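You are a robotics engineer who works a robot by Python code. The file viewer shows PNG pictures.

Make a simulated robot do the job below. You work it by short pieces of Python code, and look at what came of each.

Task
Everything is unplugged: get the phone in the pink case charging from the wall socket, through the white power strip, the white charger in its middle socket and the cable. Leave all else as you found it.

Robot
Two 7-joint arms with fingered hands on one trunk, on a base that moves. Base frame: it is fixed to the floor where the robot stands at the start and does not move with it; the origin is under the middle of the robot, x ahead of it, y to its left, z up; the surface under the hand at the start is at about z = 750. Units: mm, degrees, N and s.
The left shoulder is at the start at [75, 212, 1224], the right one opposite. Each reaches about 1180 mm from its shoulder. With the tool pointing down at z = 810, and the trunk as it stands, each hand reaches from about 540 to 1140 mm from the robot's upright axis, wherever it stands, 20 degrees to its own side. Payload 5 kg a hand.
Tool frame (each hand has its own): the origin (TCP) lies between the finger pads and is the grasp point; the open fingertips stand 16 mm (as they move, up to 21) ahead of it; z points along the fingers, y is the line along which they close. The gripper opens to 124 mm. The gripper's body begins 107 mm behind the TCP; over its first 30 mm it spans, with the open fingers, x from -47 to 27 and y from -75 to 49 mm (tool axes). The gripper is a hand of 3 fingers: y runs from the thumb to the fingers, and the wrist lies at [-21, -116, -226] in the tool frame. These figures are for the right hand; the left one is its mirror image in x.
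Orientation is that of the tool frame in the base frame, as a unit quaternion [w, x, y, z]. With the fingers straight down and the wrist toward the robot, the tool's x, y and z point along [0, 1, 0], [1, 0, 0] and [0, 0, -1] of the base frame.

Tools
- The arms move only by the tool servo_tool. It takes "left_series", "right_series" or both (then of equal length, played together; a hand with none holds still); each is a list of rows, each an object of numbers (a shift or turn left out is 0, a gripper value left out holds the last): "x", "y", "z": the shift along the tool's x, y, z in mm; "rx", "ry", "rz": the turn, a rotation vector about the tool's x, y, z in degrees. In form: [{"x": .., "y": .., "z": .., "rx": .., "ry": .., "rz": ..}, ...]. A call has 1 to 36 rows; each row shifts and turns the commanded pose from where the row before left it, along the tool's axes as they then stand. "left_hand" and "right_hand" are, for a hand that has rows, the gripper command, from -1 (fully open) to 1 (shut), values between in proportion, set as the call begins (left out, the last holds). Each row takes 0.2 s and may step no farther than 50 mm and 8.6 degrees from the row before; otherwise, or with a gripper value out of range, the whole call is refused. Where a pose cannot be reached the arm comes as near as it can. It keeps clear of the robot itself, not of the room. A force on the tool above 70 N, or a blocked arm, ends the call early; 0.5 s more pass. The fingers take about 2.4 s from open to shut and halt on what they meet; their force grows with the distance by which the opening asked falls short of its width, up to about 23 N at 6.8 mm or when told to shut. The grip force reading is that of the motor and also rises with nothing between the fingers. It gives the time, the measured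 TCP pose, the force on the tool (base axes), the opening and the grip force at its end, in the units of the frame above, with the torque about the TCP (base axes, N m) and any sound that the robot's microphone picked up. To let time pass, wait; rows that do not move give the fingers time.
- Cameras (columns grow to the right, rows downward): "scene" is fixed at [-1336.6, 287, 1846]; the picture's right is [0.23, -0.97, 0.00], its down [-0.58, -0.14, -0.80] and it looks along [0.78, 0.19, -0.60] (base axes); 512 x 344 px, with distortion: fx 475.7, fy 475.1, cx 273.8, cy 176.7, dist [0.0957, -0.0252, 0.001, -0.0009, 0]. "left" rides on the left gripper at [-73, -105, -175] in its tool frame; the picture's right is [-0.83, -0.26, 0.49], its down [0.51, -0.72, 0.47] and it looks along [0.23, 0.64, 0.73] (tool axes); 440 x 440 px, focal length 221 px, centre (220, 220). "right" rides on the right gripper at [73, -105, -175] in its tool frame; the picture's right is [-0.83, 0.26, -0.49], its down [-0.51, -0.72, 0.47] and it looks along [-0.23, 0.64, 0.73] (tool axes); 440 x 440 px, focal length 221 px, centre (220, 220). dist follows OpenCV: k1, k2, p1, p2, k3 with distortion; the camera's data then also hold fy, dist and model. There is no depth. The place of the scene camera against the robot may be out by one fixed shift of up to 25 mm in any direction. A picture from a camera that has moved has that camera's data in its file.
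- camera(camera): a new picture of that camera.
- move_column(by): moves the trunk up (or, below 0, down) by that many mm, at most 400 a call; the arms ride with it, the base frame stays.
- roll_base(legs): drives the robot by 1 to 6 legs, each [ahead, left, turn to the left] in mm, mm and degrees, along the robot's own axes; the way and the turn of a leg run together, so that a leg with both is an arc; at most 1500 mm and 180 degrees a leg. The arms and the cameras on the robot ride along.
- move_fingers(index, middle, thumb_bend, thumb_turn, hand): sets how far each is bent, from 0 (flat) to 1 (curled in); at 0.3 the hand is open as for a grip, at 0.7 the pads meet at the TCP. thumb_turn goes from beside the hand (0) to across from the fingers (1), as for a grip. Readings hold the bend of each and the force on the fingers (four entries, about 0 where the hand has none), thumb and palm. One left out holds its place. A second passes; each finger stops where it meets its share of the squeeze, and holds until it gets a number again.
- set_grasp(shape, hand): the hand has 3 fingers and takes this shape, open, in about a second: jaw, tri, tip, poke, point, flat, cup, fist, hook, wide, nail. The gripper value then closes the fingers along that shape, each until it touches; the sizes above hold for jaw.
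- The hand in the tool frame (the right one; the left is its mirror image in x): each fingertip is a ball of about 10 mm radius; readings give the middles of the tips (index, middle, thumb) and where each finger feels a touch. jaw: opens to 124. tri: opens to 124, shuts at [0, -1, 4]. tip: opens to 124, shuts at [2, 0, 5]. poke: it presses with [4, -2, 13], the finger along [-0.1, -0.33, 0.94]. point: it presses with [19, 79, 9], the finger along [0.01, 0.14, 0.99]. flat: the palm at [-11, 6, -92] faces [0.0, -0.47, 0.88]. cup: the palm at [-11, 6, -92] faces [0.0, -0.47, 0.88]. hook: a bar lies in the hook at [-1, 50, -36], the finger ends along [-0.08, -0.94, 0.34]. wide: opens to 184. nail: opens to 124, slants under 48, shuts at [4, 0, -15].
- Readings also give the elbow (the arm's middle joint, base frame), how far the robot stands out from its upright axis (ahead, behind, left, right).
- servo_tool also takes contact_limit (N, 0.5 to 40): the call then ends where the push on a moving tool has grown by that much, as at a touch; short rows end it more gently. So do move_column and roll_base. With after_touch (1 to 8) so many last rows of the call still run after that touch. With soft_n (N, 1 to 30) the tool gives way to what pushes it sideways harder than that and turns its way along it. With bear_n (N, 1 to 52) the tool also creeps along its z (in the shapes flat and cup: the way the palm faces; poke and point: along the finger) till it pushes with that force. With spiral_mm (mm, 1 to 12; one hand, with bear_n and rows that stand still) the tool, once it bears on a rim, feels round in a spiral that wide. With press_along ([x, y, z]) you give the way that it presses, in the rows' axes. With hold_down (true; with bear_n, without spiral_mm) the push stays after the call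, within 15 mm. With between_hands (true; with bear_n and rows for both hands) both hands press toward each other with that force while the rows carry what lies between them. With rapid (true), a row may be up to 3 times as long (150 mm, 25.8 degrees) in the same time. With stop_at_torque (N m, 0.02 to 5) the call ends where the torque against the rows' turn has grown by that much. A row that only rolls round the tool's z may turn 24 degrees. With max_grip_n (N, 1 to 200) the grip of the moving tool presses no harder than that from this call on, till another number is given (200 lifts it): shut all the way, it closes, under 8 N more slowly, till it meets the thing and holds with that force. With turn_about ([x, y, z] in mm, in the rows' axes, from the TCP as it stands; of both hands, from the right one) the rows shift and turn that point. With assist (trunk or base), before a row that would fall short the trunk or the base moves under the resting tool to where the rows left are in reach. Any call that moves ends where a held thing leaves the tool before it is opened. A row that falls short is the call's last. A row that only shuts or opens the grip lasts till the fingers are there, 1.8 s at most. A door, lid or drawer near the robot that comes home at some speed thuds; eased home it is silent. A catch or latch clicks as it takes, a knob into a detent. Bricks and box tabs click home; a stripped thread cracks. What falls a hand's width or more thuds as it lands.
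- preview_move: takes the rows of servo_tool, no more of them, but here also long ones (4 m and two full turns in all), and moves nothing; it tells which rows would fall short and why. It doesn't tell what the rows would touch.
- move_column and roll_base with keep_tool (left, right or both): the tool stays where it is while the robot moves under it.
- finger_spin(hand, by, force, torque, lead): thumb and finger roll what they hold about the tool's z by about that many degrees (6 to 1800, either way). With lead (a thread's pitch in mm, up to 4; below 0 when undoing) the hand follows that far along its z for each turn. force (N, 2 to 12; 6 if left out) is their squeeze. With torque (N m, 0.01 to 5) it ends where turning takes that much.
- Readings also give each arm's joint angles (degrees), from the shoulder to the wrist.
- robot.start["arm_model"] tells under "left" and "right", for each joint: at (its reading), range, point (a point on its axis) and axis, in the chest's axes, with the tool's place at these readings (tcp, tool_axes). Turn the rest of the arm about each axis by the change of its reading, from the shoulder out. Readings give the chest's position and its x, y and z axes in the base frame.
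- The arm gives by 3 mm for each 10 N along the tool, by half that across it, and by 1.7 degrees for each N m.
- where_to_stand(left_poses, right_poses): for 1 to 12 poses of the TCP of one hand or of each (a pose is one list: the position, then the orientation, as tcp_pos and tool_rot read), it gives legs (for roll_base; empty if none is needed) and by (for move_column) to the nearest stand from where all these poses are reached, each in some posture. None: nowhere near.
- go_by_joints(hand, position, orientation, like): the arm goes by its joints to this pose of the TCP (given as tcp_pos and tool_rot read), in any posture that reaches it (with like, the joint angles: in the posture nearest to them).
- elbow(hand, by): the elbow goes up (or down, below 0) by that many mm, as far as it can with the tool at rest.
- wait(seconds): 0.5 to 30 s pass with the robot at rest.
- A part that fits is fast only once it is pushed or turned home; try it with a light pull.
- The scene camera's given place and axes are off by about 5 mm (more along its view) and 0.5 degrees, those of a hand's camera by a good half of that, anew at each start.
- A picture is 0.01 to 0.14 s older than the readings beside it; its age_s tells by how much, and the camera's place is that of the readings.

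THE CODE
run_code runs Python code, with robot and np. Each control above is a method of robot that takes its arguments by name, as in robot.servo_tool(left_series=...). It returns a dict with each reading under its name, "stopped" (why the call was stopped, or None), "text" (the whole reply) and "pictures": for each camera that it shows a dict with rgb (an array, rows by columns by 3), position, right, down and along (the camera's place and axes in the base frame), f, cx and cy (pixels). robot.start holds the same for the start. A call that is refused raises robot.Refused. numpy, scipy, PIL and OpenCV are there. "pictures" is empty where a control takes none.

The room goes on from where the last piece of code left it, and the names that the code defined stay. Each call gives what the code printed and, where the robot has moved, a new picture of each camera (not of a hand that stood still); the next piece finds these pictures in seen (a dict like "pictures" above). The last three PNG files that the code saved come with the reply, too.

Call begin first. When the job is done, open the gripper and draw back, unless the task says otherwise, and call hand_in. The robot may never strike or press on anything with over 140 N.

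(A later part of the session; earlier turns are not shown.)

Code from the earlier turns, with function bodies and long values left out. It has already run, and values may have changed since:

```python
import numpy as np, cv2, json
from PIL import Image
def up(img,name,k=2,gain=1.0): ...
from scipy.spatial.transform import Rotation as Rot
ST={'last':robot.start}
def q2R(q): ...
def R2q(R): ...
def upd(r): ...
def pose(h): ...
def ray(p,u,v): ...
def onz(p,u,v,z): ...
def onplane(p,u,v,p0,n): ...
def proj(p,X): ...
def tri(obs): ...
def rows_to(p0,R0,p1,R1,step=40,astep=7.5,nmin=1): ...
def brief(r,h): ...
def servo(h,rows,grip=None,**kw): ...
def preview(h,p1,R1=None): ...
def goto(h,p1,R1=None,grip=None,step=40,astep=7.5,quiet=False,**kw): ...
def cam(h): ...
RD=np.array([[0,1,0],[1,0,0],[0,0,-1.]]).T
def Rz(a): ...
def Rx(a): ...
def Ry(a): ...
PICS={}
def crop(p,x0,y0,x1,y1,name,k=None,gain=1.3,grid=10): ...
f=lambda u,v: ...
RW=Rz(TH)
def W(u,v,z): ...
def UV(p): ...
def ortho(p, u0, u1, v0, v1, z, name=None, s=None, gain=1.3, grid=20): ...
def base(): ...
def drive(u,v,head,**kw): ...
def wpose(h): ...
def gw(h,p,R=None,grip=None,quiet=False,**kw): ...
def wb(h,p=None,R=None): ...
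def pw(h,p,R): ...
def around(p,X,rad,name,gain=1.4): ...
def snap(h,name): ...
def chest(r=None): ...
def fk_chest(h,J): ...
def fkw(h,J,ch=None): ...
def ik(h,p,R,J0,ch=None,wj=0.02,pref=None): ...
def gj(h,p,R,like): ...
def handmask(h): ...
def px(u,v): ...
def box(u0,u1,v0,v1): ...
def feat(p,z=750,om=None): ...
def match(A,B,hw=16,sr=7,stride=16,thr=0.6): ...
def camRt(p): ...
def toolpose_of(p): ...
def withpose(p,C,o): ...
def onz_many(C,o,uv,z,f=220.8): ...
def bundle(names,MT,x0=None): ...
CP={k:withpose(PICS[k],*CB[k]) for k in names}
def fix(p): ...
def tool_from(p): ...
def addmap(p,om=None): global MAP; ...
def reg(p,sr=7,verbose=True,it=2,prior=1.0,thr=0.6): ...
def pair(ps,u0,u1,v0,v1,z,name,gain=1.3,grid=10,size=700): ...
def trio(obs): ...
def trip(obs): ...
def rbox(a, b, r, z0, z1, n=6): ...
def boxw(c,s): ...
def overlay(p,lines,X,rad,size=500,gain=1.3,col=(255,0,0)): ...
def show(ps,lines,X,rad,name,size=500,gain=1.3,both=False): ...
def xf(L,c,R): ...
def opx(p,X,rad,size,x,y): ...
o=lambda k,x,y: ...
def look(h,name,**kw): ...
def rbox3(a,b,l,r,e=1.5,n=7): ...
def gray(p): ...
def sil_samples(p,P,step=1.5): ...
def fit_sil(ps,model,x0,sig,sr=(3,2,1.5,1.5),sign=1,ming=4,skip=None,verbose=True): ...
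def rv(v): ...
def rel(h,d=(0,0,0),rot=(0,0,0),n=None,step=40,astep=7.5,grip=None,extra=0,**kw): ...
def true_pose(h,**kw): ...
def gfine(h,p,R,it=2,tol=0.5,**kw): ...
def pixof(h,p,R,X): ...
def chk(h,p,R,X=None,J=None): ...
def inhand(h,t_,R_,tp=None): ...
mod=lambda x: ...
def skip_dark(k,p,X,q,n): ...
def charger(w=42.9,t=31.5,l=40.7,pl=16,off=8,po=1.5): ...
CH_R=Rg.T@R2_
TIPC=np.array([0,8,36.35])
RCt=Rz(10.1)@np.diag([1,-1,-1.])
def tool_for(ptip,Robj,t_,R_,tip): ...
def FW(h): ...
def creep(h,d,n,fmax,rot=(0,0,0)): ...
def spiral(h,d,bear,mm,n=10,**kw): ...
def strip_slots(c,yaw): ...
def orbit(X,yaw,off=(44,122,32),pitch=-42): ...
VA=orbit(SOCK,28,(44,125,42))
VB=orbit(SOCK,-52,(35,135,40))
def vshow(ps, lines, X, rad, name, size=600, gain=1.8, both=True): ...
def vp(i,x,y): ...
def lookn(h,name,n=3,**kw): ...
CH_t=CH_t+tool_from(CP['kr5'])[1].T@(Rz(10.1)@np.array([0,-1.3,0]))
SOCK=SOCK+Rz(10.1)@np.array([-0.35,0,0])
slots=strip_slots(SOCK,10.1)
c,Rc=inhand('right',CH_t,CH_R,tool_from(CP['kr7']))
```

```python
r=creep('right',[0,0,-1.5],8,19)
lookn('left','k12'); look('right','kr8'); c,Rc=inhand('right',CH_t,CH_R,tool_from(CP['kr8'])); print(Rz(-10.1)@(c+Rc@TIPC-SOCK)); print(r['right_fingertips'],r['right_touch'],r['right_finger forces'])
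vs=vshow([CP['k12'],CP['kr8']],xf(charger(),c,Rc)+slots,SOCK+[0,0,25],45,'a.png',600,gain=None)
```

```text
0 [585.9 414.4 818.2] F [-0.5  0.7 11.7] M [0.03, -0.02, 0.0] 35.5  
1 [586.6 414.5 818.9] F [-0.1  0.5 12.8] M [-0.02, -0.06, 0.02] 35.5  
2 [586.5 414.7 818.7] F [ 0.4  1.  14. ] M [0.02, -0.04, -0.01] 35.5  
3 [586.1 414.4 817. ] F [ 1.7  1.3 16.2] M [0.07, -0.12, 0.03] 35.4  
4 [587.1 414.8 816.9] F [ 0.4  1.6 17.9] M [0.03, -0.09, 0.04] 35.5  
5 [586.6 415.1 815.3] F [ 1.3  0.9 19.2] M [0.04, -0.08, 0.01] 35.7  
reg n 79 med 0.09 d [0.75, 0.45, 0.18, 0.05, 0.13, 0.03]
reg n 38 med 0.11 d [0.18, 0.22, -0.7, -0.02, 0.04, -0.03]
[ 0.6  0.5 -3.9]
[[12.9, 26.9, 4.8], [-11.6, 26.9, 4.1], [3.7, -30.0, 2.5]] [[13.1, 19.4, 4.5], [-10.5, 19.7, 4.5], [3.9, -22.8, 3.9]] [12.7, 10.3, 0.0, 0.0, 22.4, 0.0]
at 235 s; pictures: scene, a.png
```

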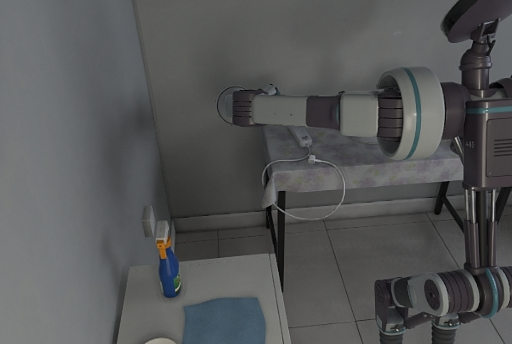

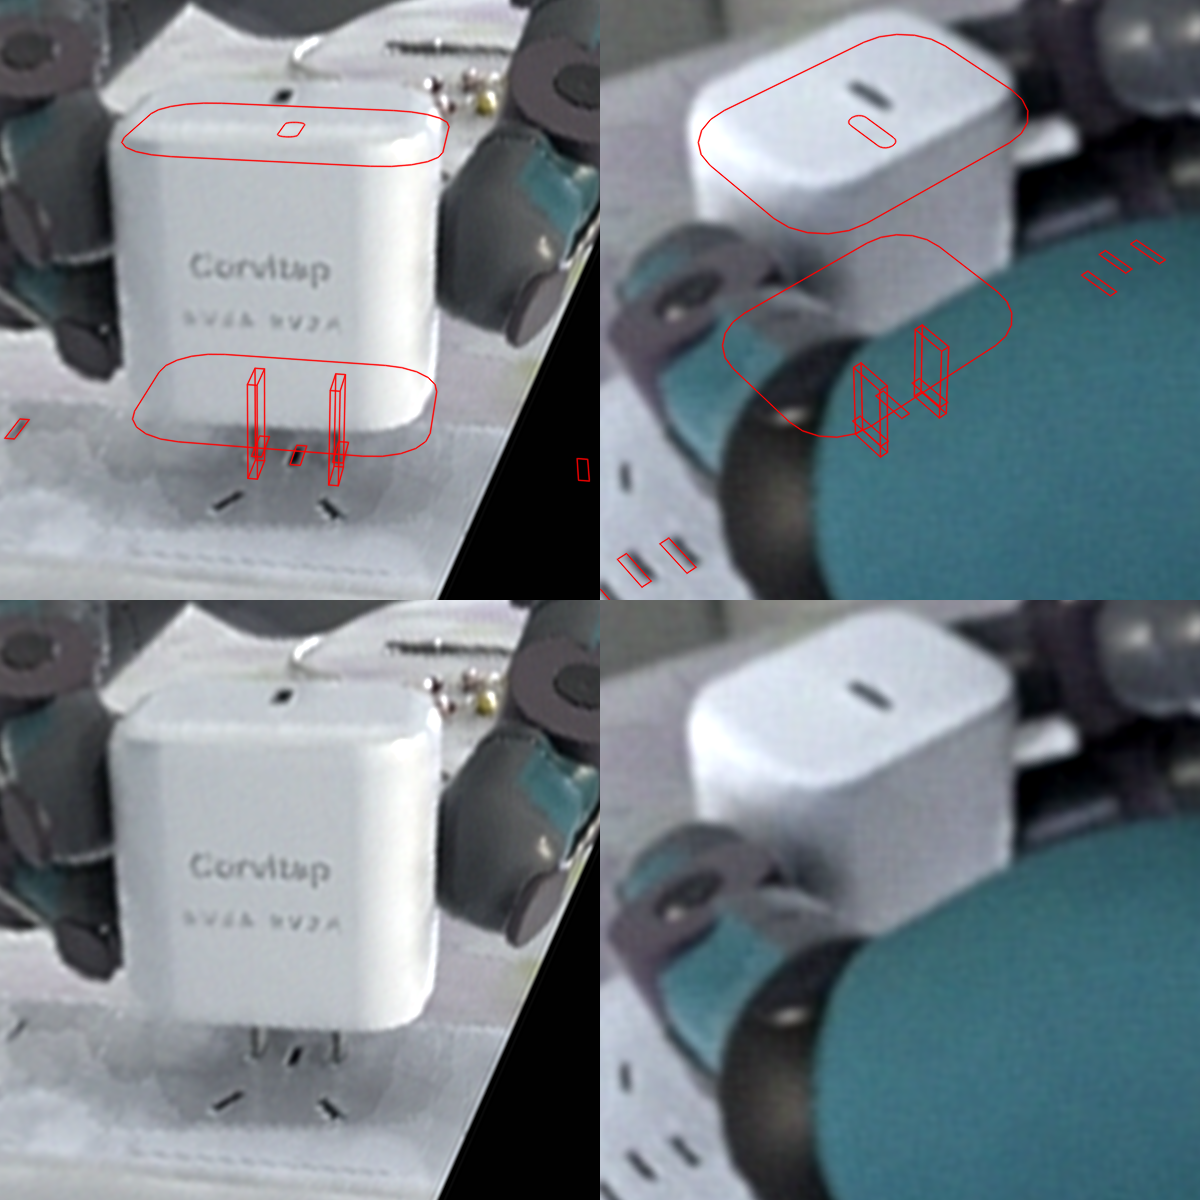

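```python
r=rel('right',[0,0,10],n=4,extra=3); wb('right')
lookn('left','k13')
r=gw('left',*orbit(SOCK,-10,(40,135,45)),step=25)
lookn('left','k14')
print(pw('left',*VA))
r=gw('left',*VA,step=25); lookn('left','k15')
look('right','kr9'); c,Rc=inhand('right',CH_t,CH_R,tool_from(CP['kr9'])); print(Rz(-10.1)@(c+Rc@TIPC-SOCK))
vs=vshow([CP['k15'],CP['k14'],CP['k13']],slots,SOCK+[0,0,3],16,'a.png',600,gain=None)
```

```text
right uvz [585.1 414.6 817.7] F [0.3 0.1 4.7] M [0.03, -0.02, 0.04] w 35.7 g 23.1 stop: None J [72.2, 6.7, -59.2, 74.4, 54.2, -26.4, 57.9] elbow [ 227.1 -152.6  889.5]
reg n 79 med 0.1 d [-0.14, 0.14, -0.05, 0.01, 0.15, -0.08]
left uvz [623.8 547.1 822.6] F [ 1.1  0.9 -0.6] M [-0.0, -0.03, 0.0] w 0.0 g 0.1 stop: None
    err [-0.6  1.1 -2.4] [-0.3  0.3 -0.3] J [39.9, 55.4, -19.3, 93.1, 39.9, -9.0, 16.6] elbow [-41.2 679.  956.9]
reg n 83 med 0.12 d [0.53, -0.61, 0.61, 0.06, 0.13, 0.02]
every row is in reach
left uvz [543.8 536.2 821.8] F [-0.5 -0.4  0.5] M [-0.04, 0.04, -0.02] w 0.0 g 0.1 stop: None
    err [ 1.3 -0.4 -0.2] [ 0.2 -0.1 -0.1] J [29.1, 9.6, 11.8, 113.1, -20.0, -40.9, 27.3] elbow [-84.5 376.7 750.3]
reg n 56 med 0.14 d [-0.05, 0.05, -0.3, -0.05, 0.17, -0.01]
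reg n 39 med 0.08 d [0.93, 0.4, -1.06, -0.06, -0.0, 0.04]
[-0.3  0.4 -2.5]
at 241 s; pictures: scene, left, a.png
```

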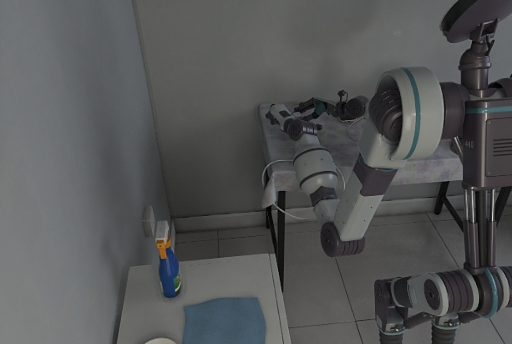

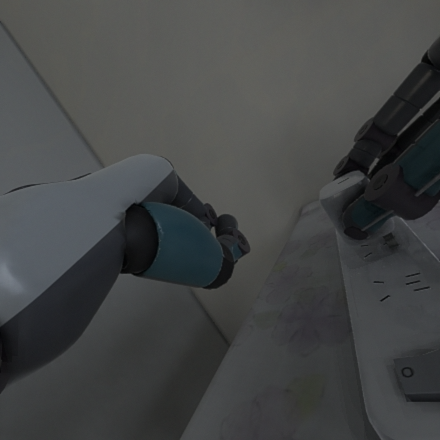

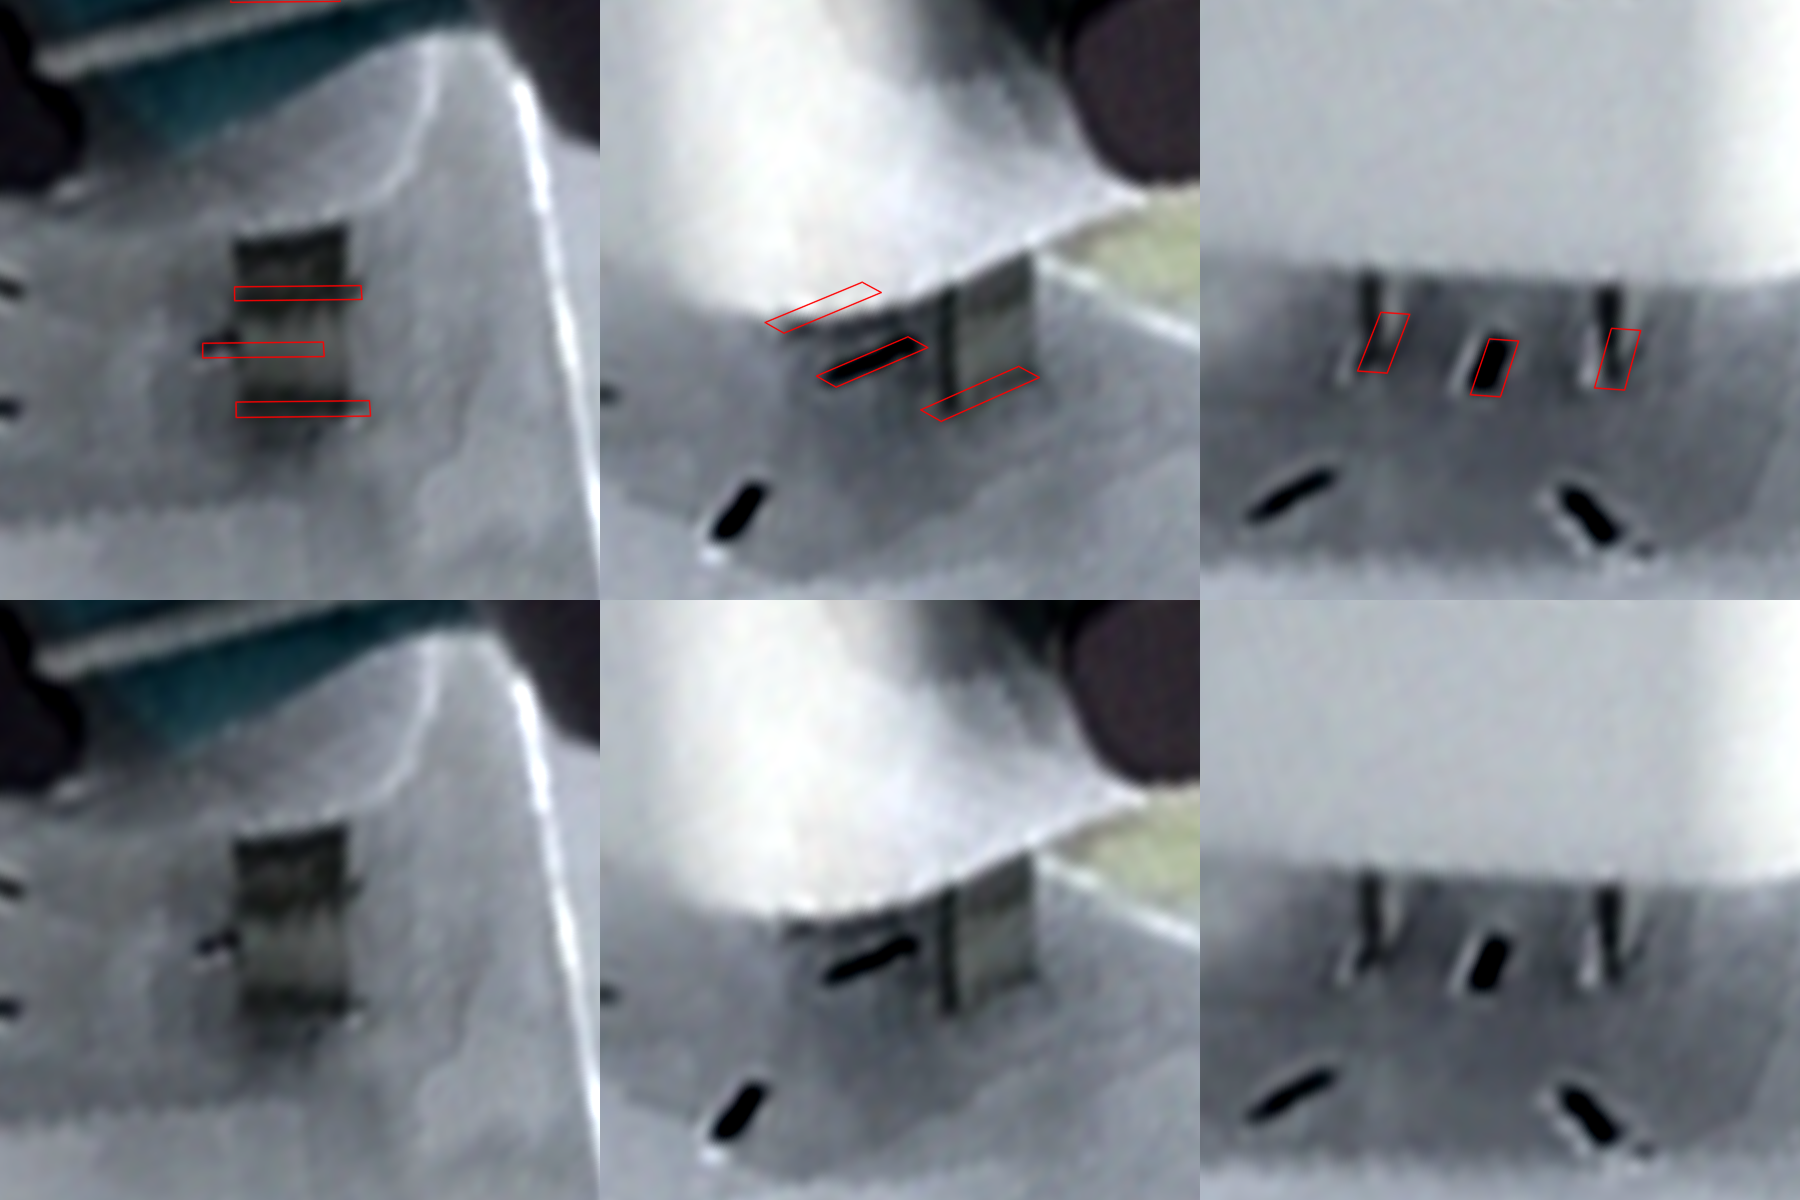

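```python
ex,ey=Rz(10.1)[:,0],Rz(10.1)[:,1]
seq=[CP['k15']]
for i,d in enumerate((-1,-1,-1,1.5,1.5)):
    r=rel('right',ey*d,extra=4); print(d,wpose('right')[0],Rz(-10.1)@UV(r['right_mean force']),np.round(UV(r['right_moment']),2).tolist())
    seq.append(lookn('left','m%d'%i,n=2,verbose=False))
vs=vshow(seq,[],SOCK+[0,0,3],14,'a.png',300,gain=None,both=False)
```

```text
-1 [585.2 413.3 817.9] [0.5 0.6 4.5] [0.02, -0.02, 0.01]
-1 [586.9 414.3 817.4] [0.1 1.  4.6] [0.02, -0.01, -0.02]
-1 [586.6 413.9 817.4] [0.2 1.5 4.5] [0.04, -0.0, 0.01]
1.5 [586.9 414.7 817.4] [0.4 0.2 4.5] [0.0, -0.02, 0.04]
1.5 [584.8 413.1 816.8] [ 0.2 -0.7  4.6] [-0.04, -0.01, -0.03]
at 247 s; pictures: scene, a.png
```

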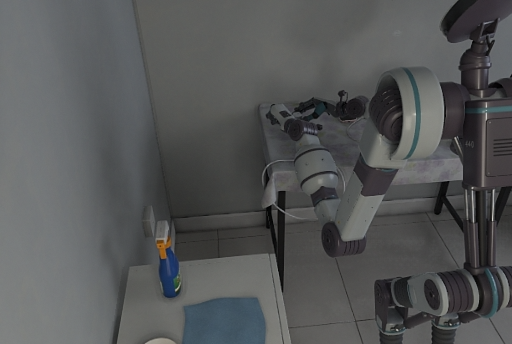

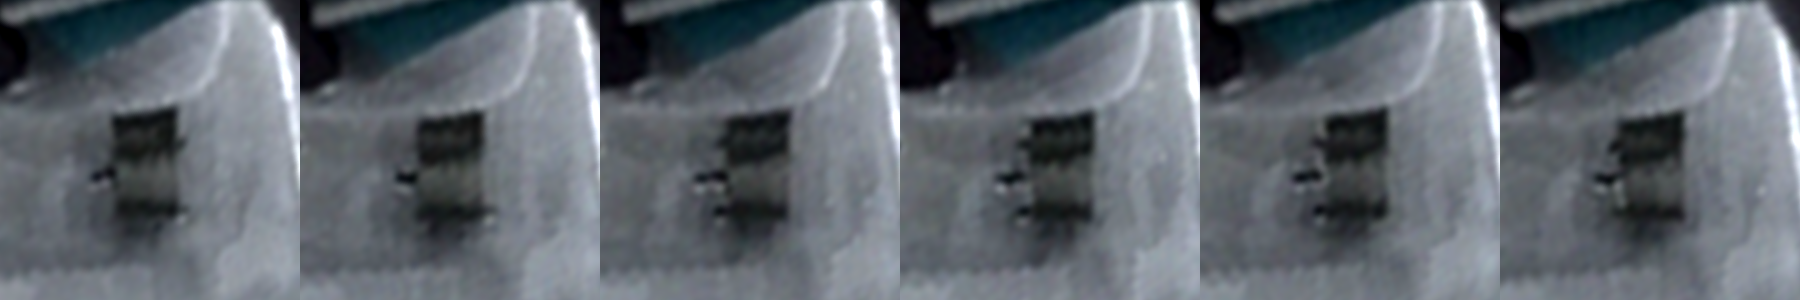

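```python
r=gw('left',*orbit(SOCK,-10,(40,135,45)),step=25,quiet=True)
r=gw('left',*VB,step=25)
seq=[lookn('left','m9',n=2,verbose=False)]
for i,d in enumerate((0.7,)*7):
    r=rel('right',ex*d,extra=4); F=Rz(-10.1)@UV(r['right_mean force']); print(d,wpose('right')[0],F,np.round(UV(r['right_moment']),2).tolist())
    seq.append(lookn('left','m%d'%i,n=2,verbose=False))
    if F[2]<2: break
vs=vshow(seq,[],SOCK+[0,0,3],11,'a.png',240,gain=None,both=False)
```

```text
left uvz [700.9 490.5 820. ] F [0.4 0.2 0.6] M [-0.0, 0.02, 0.01] w 0.0 g 0.1 stop: None
    err [-0.2  2.6 -0. ] [-0.1  0.3 -0.4] J [97.3, 51.1, -96.3, 50.4, 10.1, 52.9, 66.0] elbow [ 176.9  645.4 1102.4]
0.7 [585.2 413.2 816.7] [-0.2  0.1  4.2] [0.0, 0.01, 0.01]
0.7 [585.6 414.7 816.4] [-0.4 -0.1  4.7] [0.02, -0.01, 0.0]
0.7 [588.  415.9 816.6] [-1.3 -0.6  3.8] [-0.04, 0.04, 0.02]
0.7 [588.4 415.8 816.4] [-1.2 -0.   4.3] [0.0, 0.01, 0.0]
0.7 [588.2 415.4 815.5] [-0.6 -0.4 -0.3] [-0.03, 0.0, 0.0]
at 256 s; pictures: scene, right, left, a.png
```

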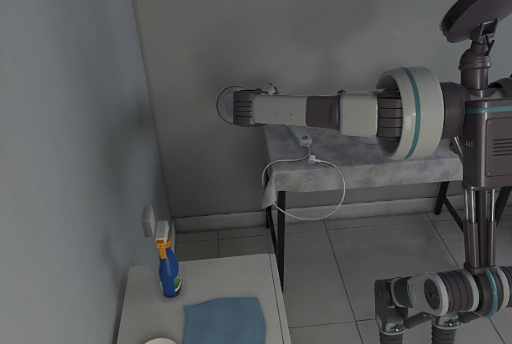

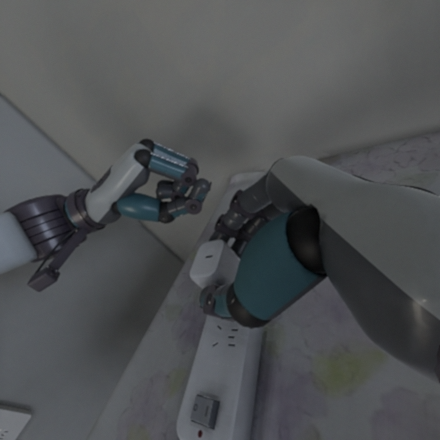

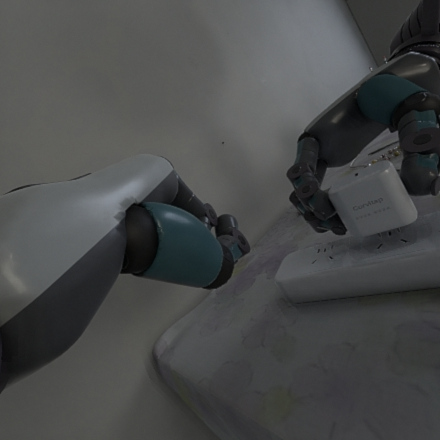

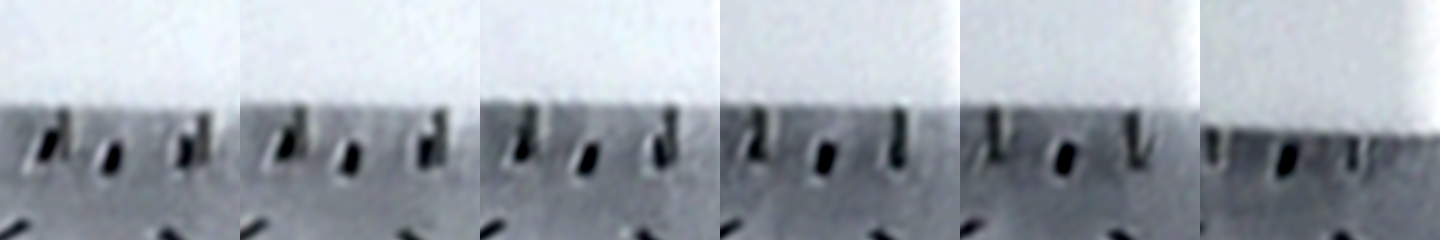

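```python
r=rel('right',ex*-0.6,extra=2)
r=creep('right',[0,0,-2],14,22)
lookn('left','k16'); look('right','kr10'); c,Rc=inhand('right',CH_t,CH_R,tool_from(CP['kr10'])); print(Rz(-10.1)@(c+Rc@TIPC-SOCK)); print(r['right_fingertips'],r['right_touch'],r['right_finger forces'])
vs=vshow([CP['k16'],CP['kr10']],[],SOCK+[0,0,20],45,'a.png',600,gain=None,both=False)
```

```text
0 [588.5 417.2 813.7] F [ 1.5 -1.   1.4] M [-0.05, -0.04, 0.01] 36.3  
1 [588.3 416.2 813.4] F [ 1.2 -0.2  3.5] M [-0.01, -0.04, -0.01] 36.0  
2 [588.7 414.5 811.3] F [1.7 0.  5.9] M [-0.02, -0.08, 0.01] 35.7  
3 [588.3 414.9 811.4] F [2.1 0.6 7. ] M [-0.03, -0.12, -0.02] 35.5  
4 [588.2 416.5 810.4] F [2.3 0.3 9.7] M [0.0, -0.11, 0.02] 35.5  
5 [589.  416.3 808.5] F [1.8 1.8 9.8] M [0.01, -0.08, 0.01] 35.5  
6 [589.1 416.1 807.4] F [ 1.2  1.3 11.3] M [0.03, -0.1, 0.02] 35.5  
7 [588.9 417.  805.7] F [ 1.6  2.2 13.8] M [0.02, -0.14, 0.02] 35.6  
8 [589.3 416.3 805.2] F [ 1.4  3.  16.4] M [0.06, -0.14, -0.01] 36.0  
9 [587.9 416.3 804.8] F [ 0.5  2.7 19.5] M [-0.0, -0.13, 0.0] 36.0  
10 [587.  417.  803.4] F [ 1.4  3.4 20.1] M [-0.01, -0.15, -0.02] 36.2  
11 [588.4 417.1 802.6] F [ 0.9  2.2 22.9] M [-0.0, -0.2, 0.02] 36.1  
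reg n 81 med 0.11 d [0.42, 0.28, 0.03, 0.03, 0.23, -0.06]
reg n 49 med 0.1 d [0.45, 0.04, -0.49, -0.06, -0.01, -0.01]
[  2.7   2.  -16.6]
[[12.9, 27.5, 5.1], [-12.1, 27.1, 3.4], [5.7, -30.2, 3.4]] [[13.1, 21.0, 3.8], [-11.0, 19.6, 4.7], [5.4, -21.6, 3.1]] [12.4, 12.7, 0.0, 0.1, 23.8, 0.0]
at 269 s; pictures: scene, right, a.png
```

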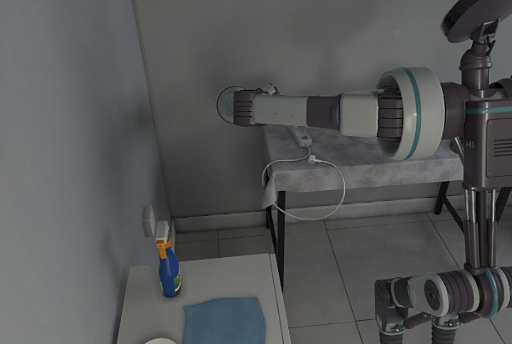

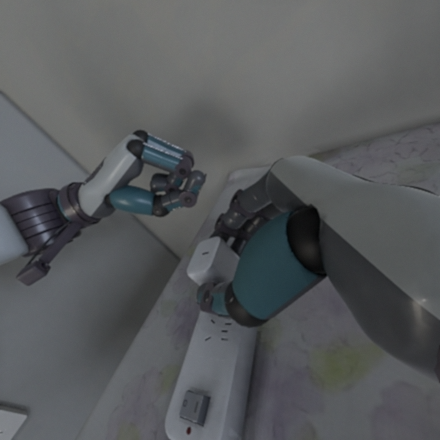

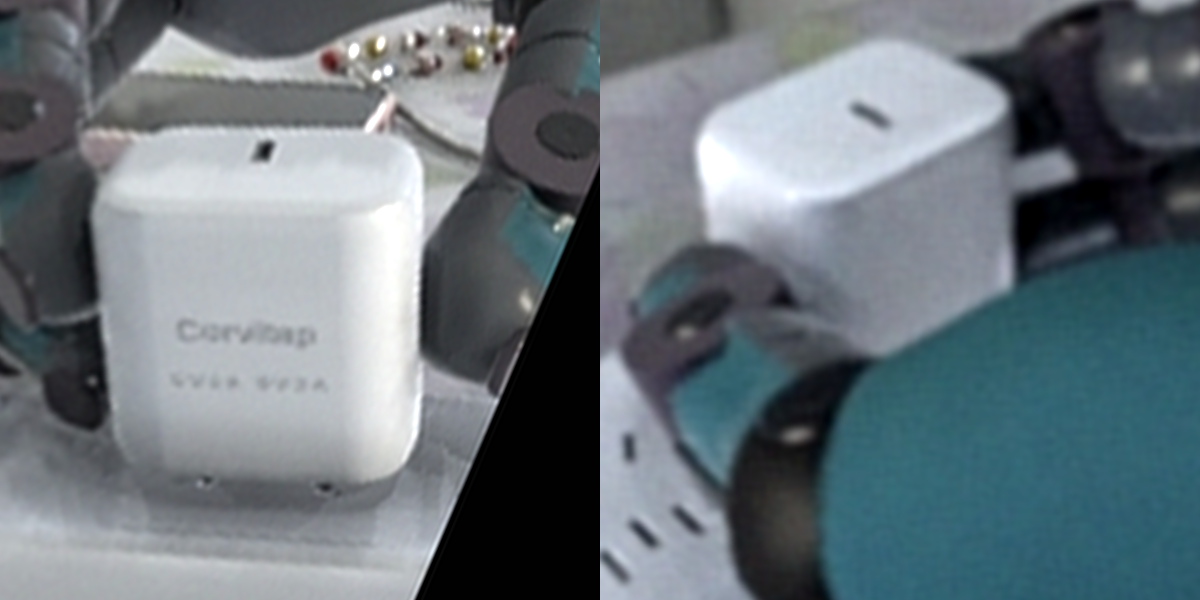

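```python
r=rel('right',[0,0,12],n=4,extra=3); wb('right')
r=servo('right',[{}]*6,grip=-0.1); wb('right')
r=rel('right',Rz(10)@np.array([0,-35,45]),step=12); wb('right')
r=rel('right',[0,-100,50],step=30)
lookn('left','k17'); look('right','kr11')
r=gw('left',*orbit(SOCK,-10,(40,135,45)),step=25,quiet=True); lookn('left','k18')
BODY=rbox3(42.9,31.5,40.7,8.6,e=2.5)
c0=SOCK+Rz(10.1)@np.array([0.3,8.5,26])
vs=vshow([CP['k17'],CP['k18'],CP['kr11']],xf(charger(),c0,RCt),SOCK+[0,5,22],40,'a.png',600,gain=None)
```

```text
right uvz [587.8 416.5 806.1] F [1.9 1.6 4.6] M [-0.03, -0.03, -0.01] w 35.9 g 22.7 stop: None J [72.6, 6.5, -60.5, 72.8, 55.7, -24.6, 56.8] elbow [ 227.1 -151.   890.6]
right uvz [587.8 416.6 806.6] F [-0.4  0.6  0. ] M [-0.02, 0.02, 0.01] w 68.0 g 0.0 stop: None J [72.6, 6.5, -60.4, 72.9, 55.5, -24.7, 56.8] elbow [ 227.1 -151.   890.6]
right uvz [594.6 382.1 846.9] F [ 0.5  0.7 -0.1] M [0.01, 0.02, 0.03] w 68.0 g 0.1 stop: None J [73.5, 10.2, -58.2, 78.5, 56.0, -28.8, 58.6] elbow [ 228.9 -182.1  899.5]
reg n 119 med 0.11 d [0.72, -0.89, 0.74, 0.02, 0.03, -0.05]
reg n 60 med 0.09 d [-0.1, -0.31, -0.18, -0.02, -0.02, 0.03]
reg n 81 med 0.11 d [0.28, 0.03, 0.54, -0.03, 0.04, -0.01]
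at 279 s; pictures: scene, right, left, a.png
```

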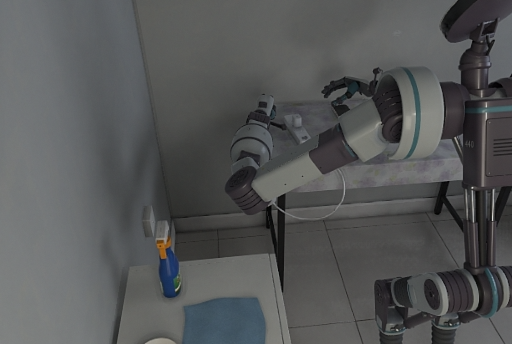

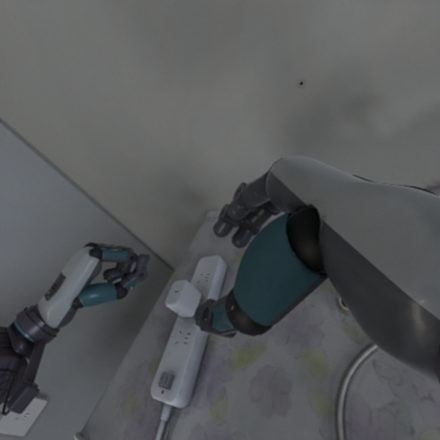

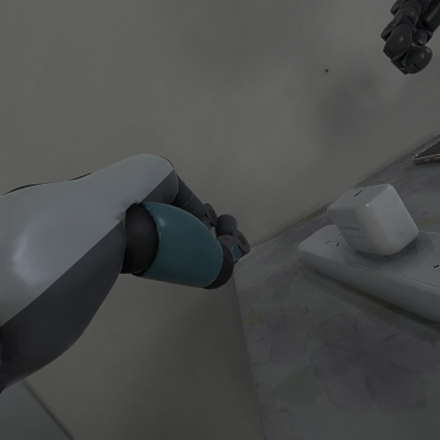

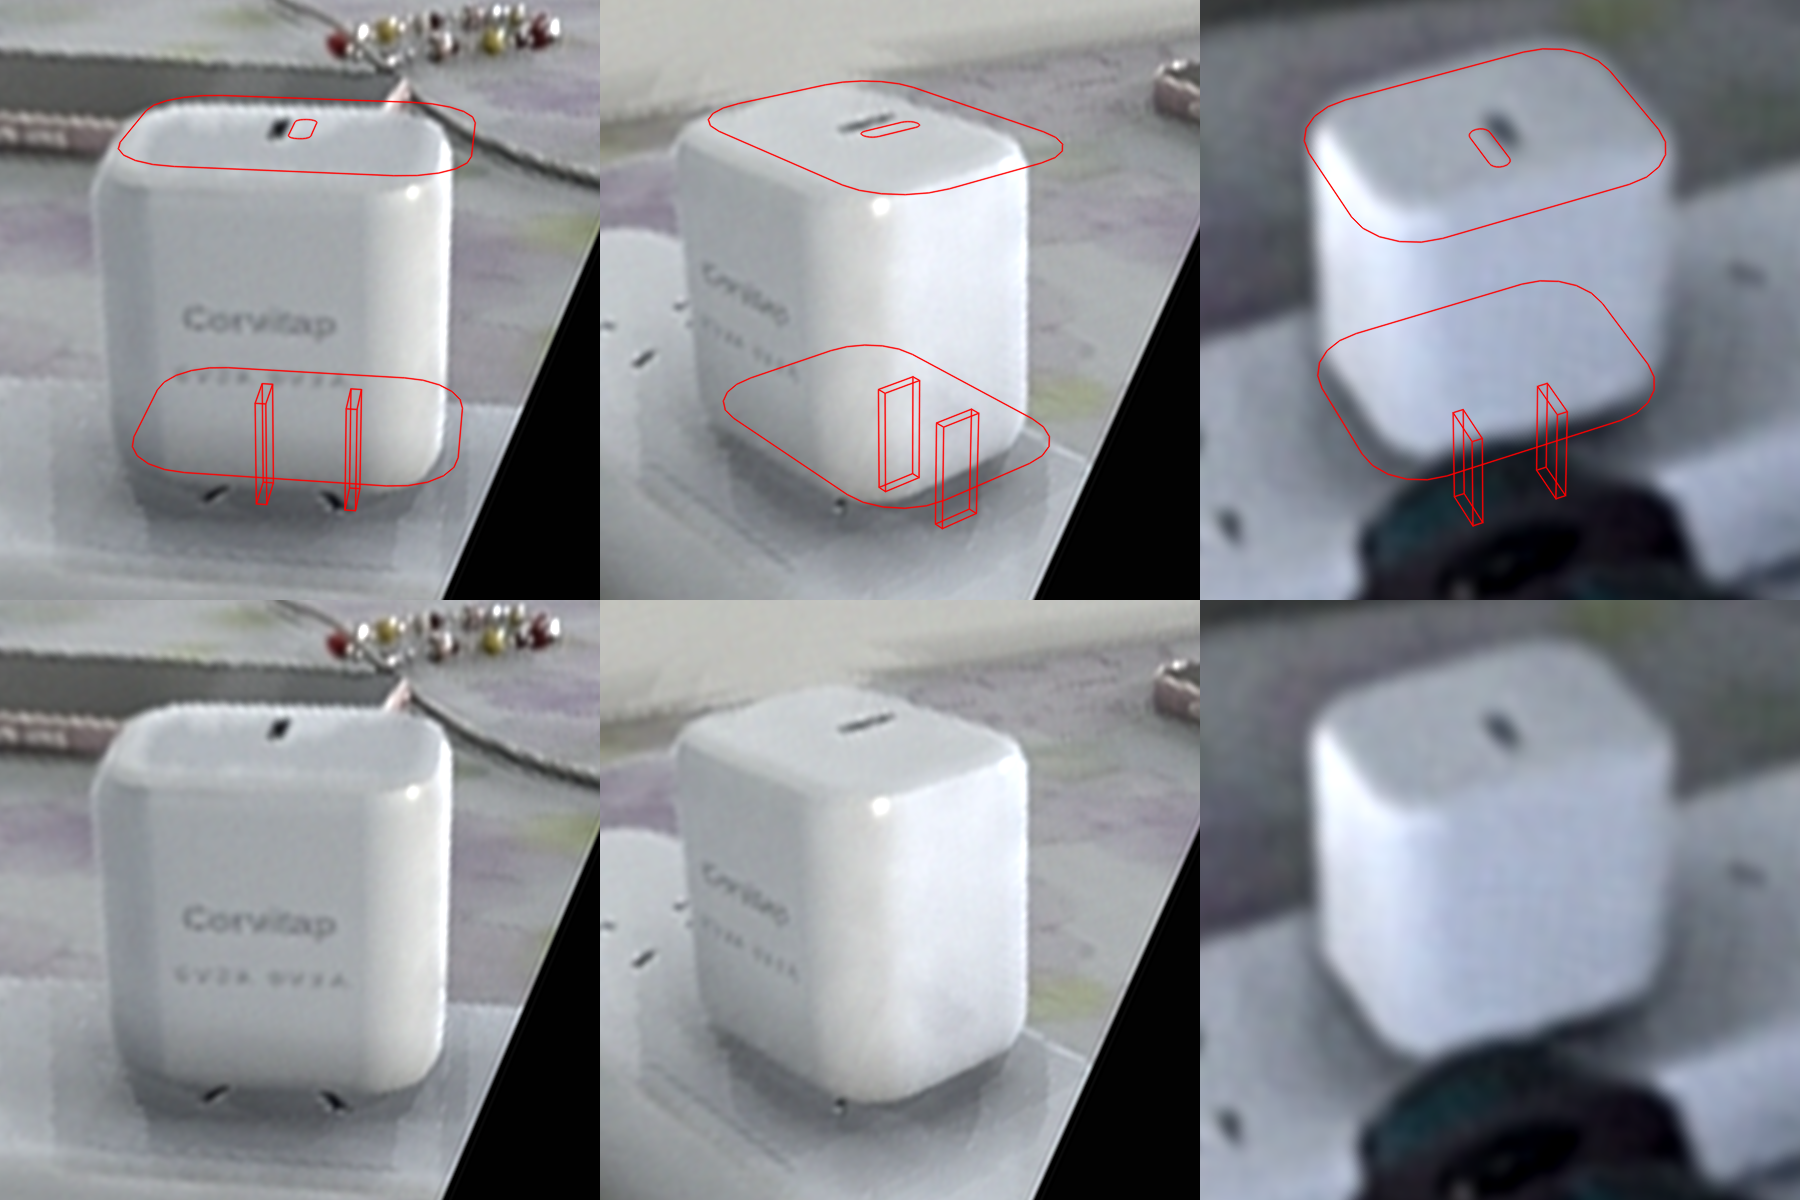

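```python
r=gw('right',[585,300,900],Rz(25)@Ry(-15)@RD)
r=upd(robot.set_grasp(shape='poke',hand='right')); print(r['right_fingertips'],r['right_bend'])
def pokeR(h,yaw):
    f=np.array([-0.1 if h=='right' else 0.1,-0.33,0.94]); f/=np.linalg.norm(f); a=RD@f; ax=np.cross(a,[0,0,-1.]); 
    return Rz(yaw)@Rot.from_rotvec(ax/np.linalg.norm(ax)*np.arcsin(np.linalg.norm(ax))).as_matrix()@RD
RP=pokeR('right',25); tipP=np.array([4,-2,13.])
pP=np.array([587,413.5,826.])-RP@tipP
r=gw('right',pP+[0,0,40],RP); r=gw('right',pP+[0,0,8],RP,step=10); gfine('right',pP+[0,0,8],RP,it=1)
lookn('left','k19'); vs=vshow([CP['k19'],ST['picright']],[],SOCK+[0,5,42],50,'a.png',500,gain=None,both=False)
t,Q=wpose('right'); print(t+Q@np.array(ST['last']['right_fingertips'][0]))
```

```text
right uvz [585.3 298.6 900.5] F [-1.   0.5 -0.4] M [0.03, -0.01, 0.0] w 68.0 g 0.1 stop: None
    err [ 0.3 -1.4  0.5] [-0.2  0.1  0. ] J [92.5, 14.1, -74.8, 96.1, 23.8, -68.6, 56.3] elbow [ 309.2 -211.6 1023.3]
[[4.0, 3.4, 5.1], [-13.2, -4.0, -54.0], [18.7, 0.3, -43.2]] [0.69, 0.92, 1.0, 0.87]
right uvz [588.8 411.  878.3] F [-0.4 -0.  -0.6] M [-0.04, -0.02, 0.02] w 0.1 g 0.2 stop: None
    err [ 1.7  3.3 -0.2] [-0.2  0.2 -0.2] J [89.6, 3.6, -75.1, 85.3, 16.4, -61.5, 61.5] elbow [ 306.3 -123.3  999.5]
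right uvz [585.8 404.1 846.4] F [ 0.5 -0.2  0.3] M [-0.02, 0.02, 0.01] w 0.1 g 0.0 stop: None
    err [-1.4 -3.6 -0.1] [ 0.2  0.2 -0.3] J [87.3, 4.4, -76.2, 84.9, 14.0, -59.1, 62.9] elbow [ 296.7 -132.1  986.4]
fine: left over [-0.19, 0.11, -0.13] [-0.15, 0.24, -0.34]
reg n 76 med 0.13 d [0.31, -0.36, 0.4, -0.01, 0.05, -0.03]
[585.7 413.1 843.5]
at 288 s; pictures: scene, right, a.png
```

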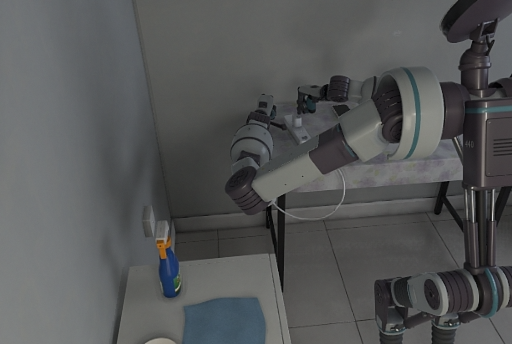

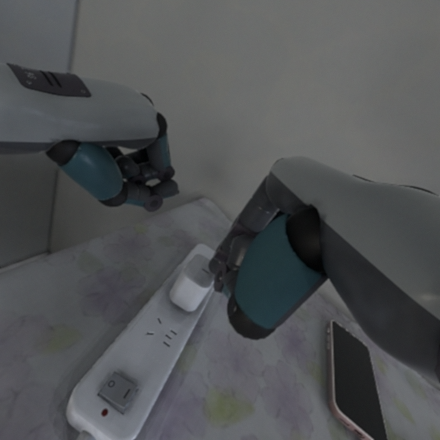

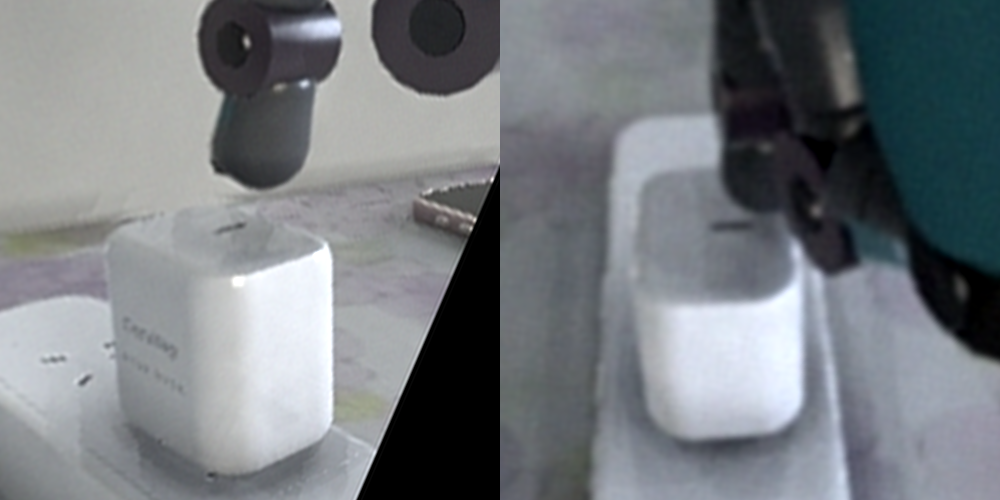

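```python
r=rel('right',[1,0,-6],step=3,extra=2)
def port_px(p): return p
seq=[]
for i in range(14):
    r=rel('right',[0,0,-2],extra=3); F=UV(r['right_mean force']); t,Q=wpose('right'); tip=t+Q@np.array(r['right_fingertips'][0]); print(i,t,'tip',tip,F,r['stopped'],r['text'].count('sound'),r['right_bend'])
    if i%3==2 or F[2]>34: seq.append(lookn('left','m%d'%i,n=1,verbose=False))
    if F[2]>34 or r['stopped']: break
vs=vshow(seq,xf(charger(),SOCK+Rz(10.1)@np.array([0.8,9,20.4]),RCt)[:2],SOCK+[0,5,25],42,'a.png',400,gain=None,both=True)
```

```text
0 [586.8 408.4 839.1] tip [586.2 414.5 836.6] [-0.2  0.4  0.2] None 0 [0.71, 0.93, 1.0, 1.0]
1 [586.7 408.1 839. ] tip [586.1 414.2 836.5] [0.5 0.6 3.8] None 0 [0.71, 0.93, 1.0, 1.0]
2 [588.2 408.7 839. ] tip [587.5 414.9 836.5] [1.  0.2 6.5] None 0 [0.71, 0.93, 1.0, 1.0]
3 [589.6 409.5 839.8] tip [585.4 413.1 837.5] [1.9 0.4 9.7] None 0 [0.72, 0.93, 1.0, 1.0]
4 [587.2 408.8 838.8] tip [581.4 411.4 835.7] [ 1.9  0.3 12.9] None 0 [0.73, 0.93, 1.0, 1.0]
5 [587.4 409.1 838.7] tip [578.7 413.  836.8] [ 3.4  0.5 15.7] None 0 [0.73, 0.93, 1.0, 1.0]
6 [588.8 407.2 839.9] tip [576.1 410.3 837.9] [ 4.   0.5 18.7] None 0 [0.74, 0.93, 1.0, 1.0]
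7 [585.3 408.1 838.3] tip [576.4 410.6 835.3] [-1.6 -0.1 20.9] None 0 [0.73, 0.93, 1.0, 1.0]
8 [587.4 409.1 836. ] tip [577.8 411.3 835. ] [ 0.7  1.1 22.1] None 0 [0.74, 0.93, 1.0, 1.0]
9 [587.2 409.1 835. ] tip [574.9 410.8 833.7] [ 3.3  0.3 24.9] None 0 [0.75, 0.93, 1.0, 1.0]
10 [588.  408.1 834.6] tip [575.6 409.6 832.1] [ 2.2  0.8 26.2] None 0 [0.75, 0.93, 1.0, 1.0]
11 [585.1 408.7 834.6] tip [575.  409.8 833.2] [ 0.5 -0.  29. ] None 0 [0.74, 0.93, 1.0, 1.0]
12 [585.1 410.4 834.5] tip [575.  412.9 831.9] [-0.4  2.3 31.5] None 0 [0.74, 0.93, 1.0, 1.0]
13 [585.  407.3 823.7] tip [575.1 409.4 822. ] [-0.7  3.5 32. ] None 0 [0.74, 0.93, 1.0, 1.0]
at 310 s; pictures: scene, right, a.png
```

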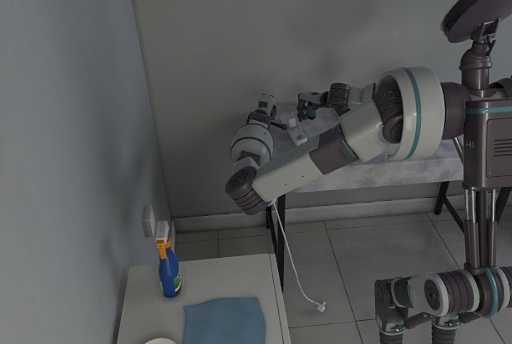

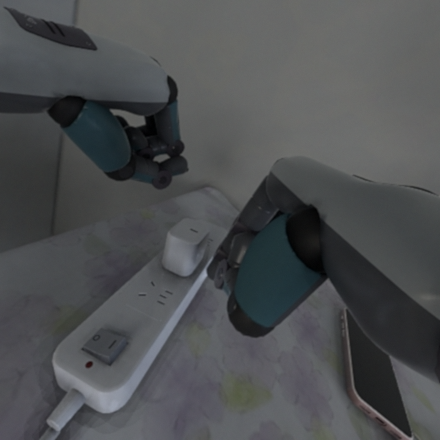

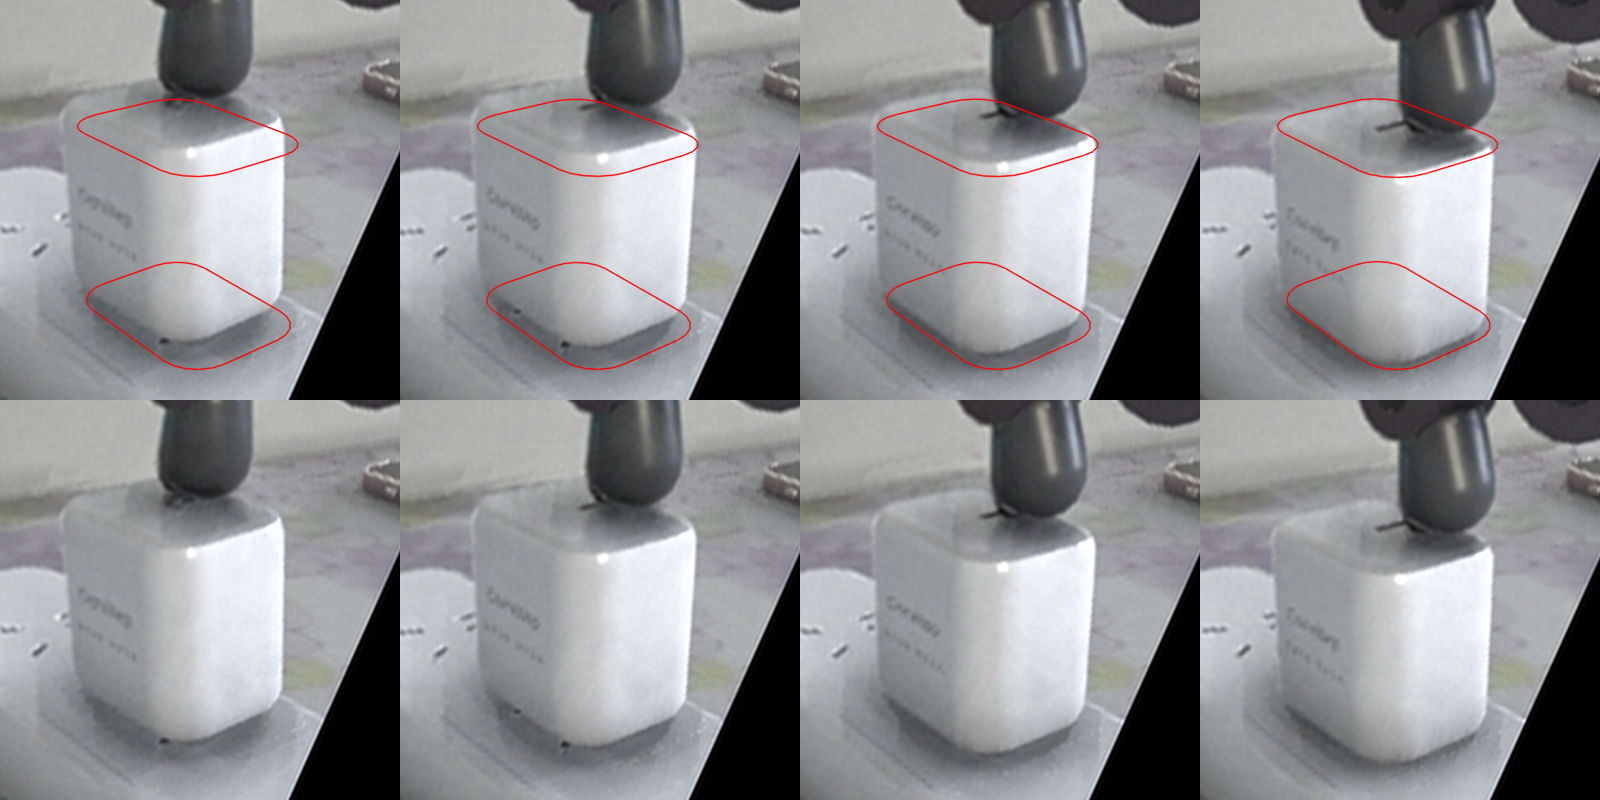

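```python
print(r['text'].split('clock')[0], [l for l in r['text'].split('\n') if 'sound' in l or 'heard' in l or 'thud' in l])
r=upd(robot.wait(seconds=1)); wb('right'); wb('left')
r=rel('right',[0,-20,60],step=15); wb('right')
r=rel('left',[-30,10,80],step=20); wb('left')
look('right','a1'); look('left','a2'); PICS['s2']=robot.camera(camera='scene')['pictures']['scene']
pair([CP['a1'],CP['a2']],350,800,250,600,780,'a.png',size=800,grid=20,gain=1.5)
crop(PICS['s2'],240,100,360,330,'b.png',gain=1.6)
```

```text
['heard: thud']
right uvz [586.2 406.9 813.1] F [-0.4 -0.2 -0.7] M [0.01, -0.0, -0.02] w 0.1 g 0.1 stop: None J [85.5, 3.9, -77.3, 82.2, 11.6, -56.1, 63.6] elbow [ 286.5 -123.8  973.1]
left uvz [626.  542.9 825.5] F [0.6 0.2 0.4] M [0.01, -0.0, -0.02] w 0.0 g 0.0 stop: None J [38.8, 53.7, -17.0, 93.8, 39.1, -10.0, 15.2] elbow [-42.  672.2 945.3]
right uvz [587.5 386.6 872.1] F [-0.7 -0.8  0.5] M [0.0, 0.0, 0.03] w 0.1 g 0.1 stop: None J [88.6, 6.5, -75.1, 88.0, 16.1, -60.6, 61.6] elbow [ 303.1 -149.1  993. ]
left uvz [595.5 554.2 905.5] F [ 0.1 -0.   0.6] M [0.01, 0.02, 0.02] w 0.0 g 0.0 stop: None J [33.8, 59.2, -9.0, 102.8, 40.5, -15.9, 19.3] elbow [-69.3 696.2 975.6]
reg n 80 med 0.13 d [0.35, 0.16, 0.25, 0.04, -0.05, 0.04]
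reg n 59 med 0.11 d [-1.19, 0.22, 0.02, 0.04, 0.05, -0.04]
b.png origin 240 100 k 4
at 316 s; pictures: scene, right, left, a.png, b.png
```

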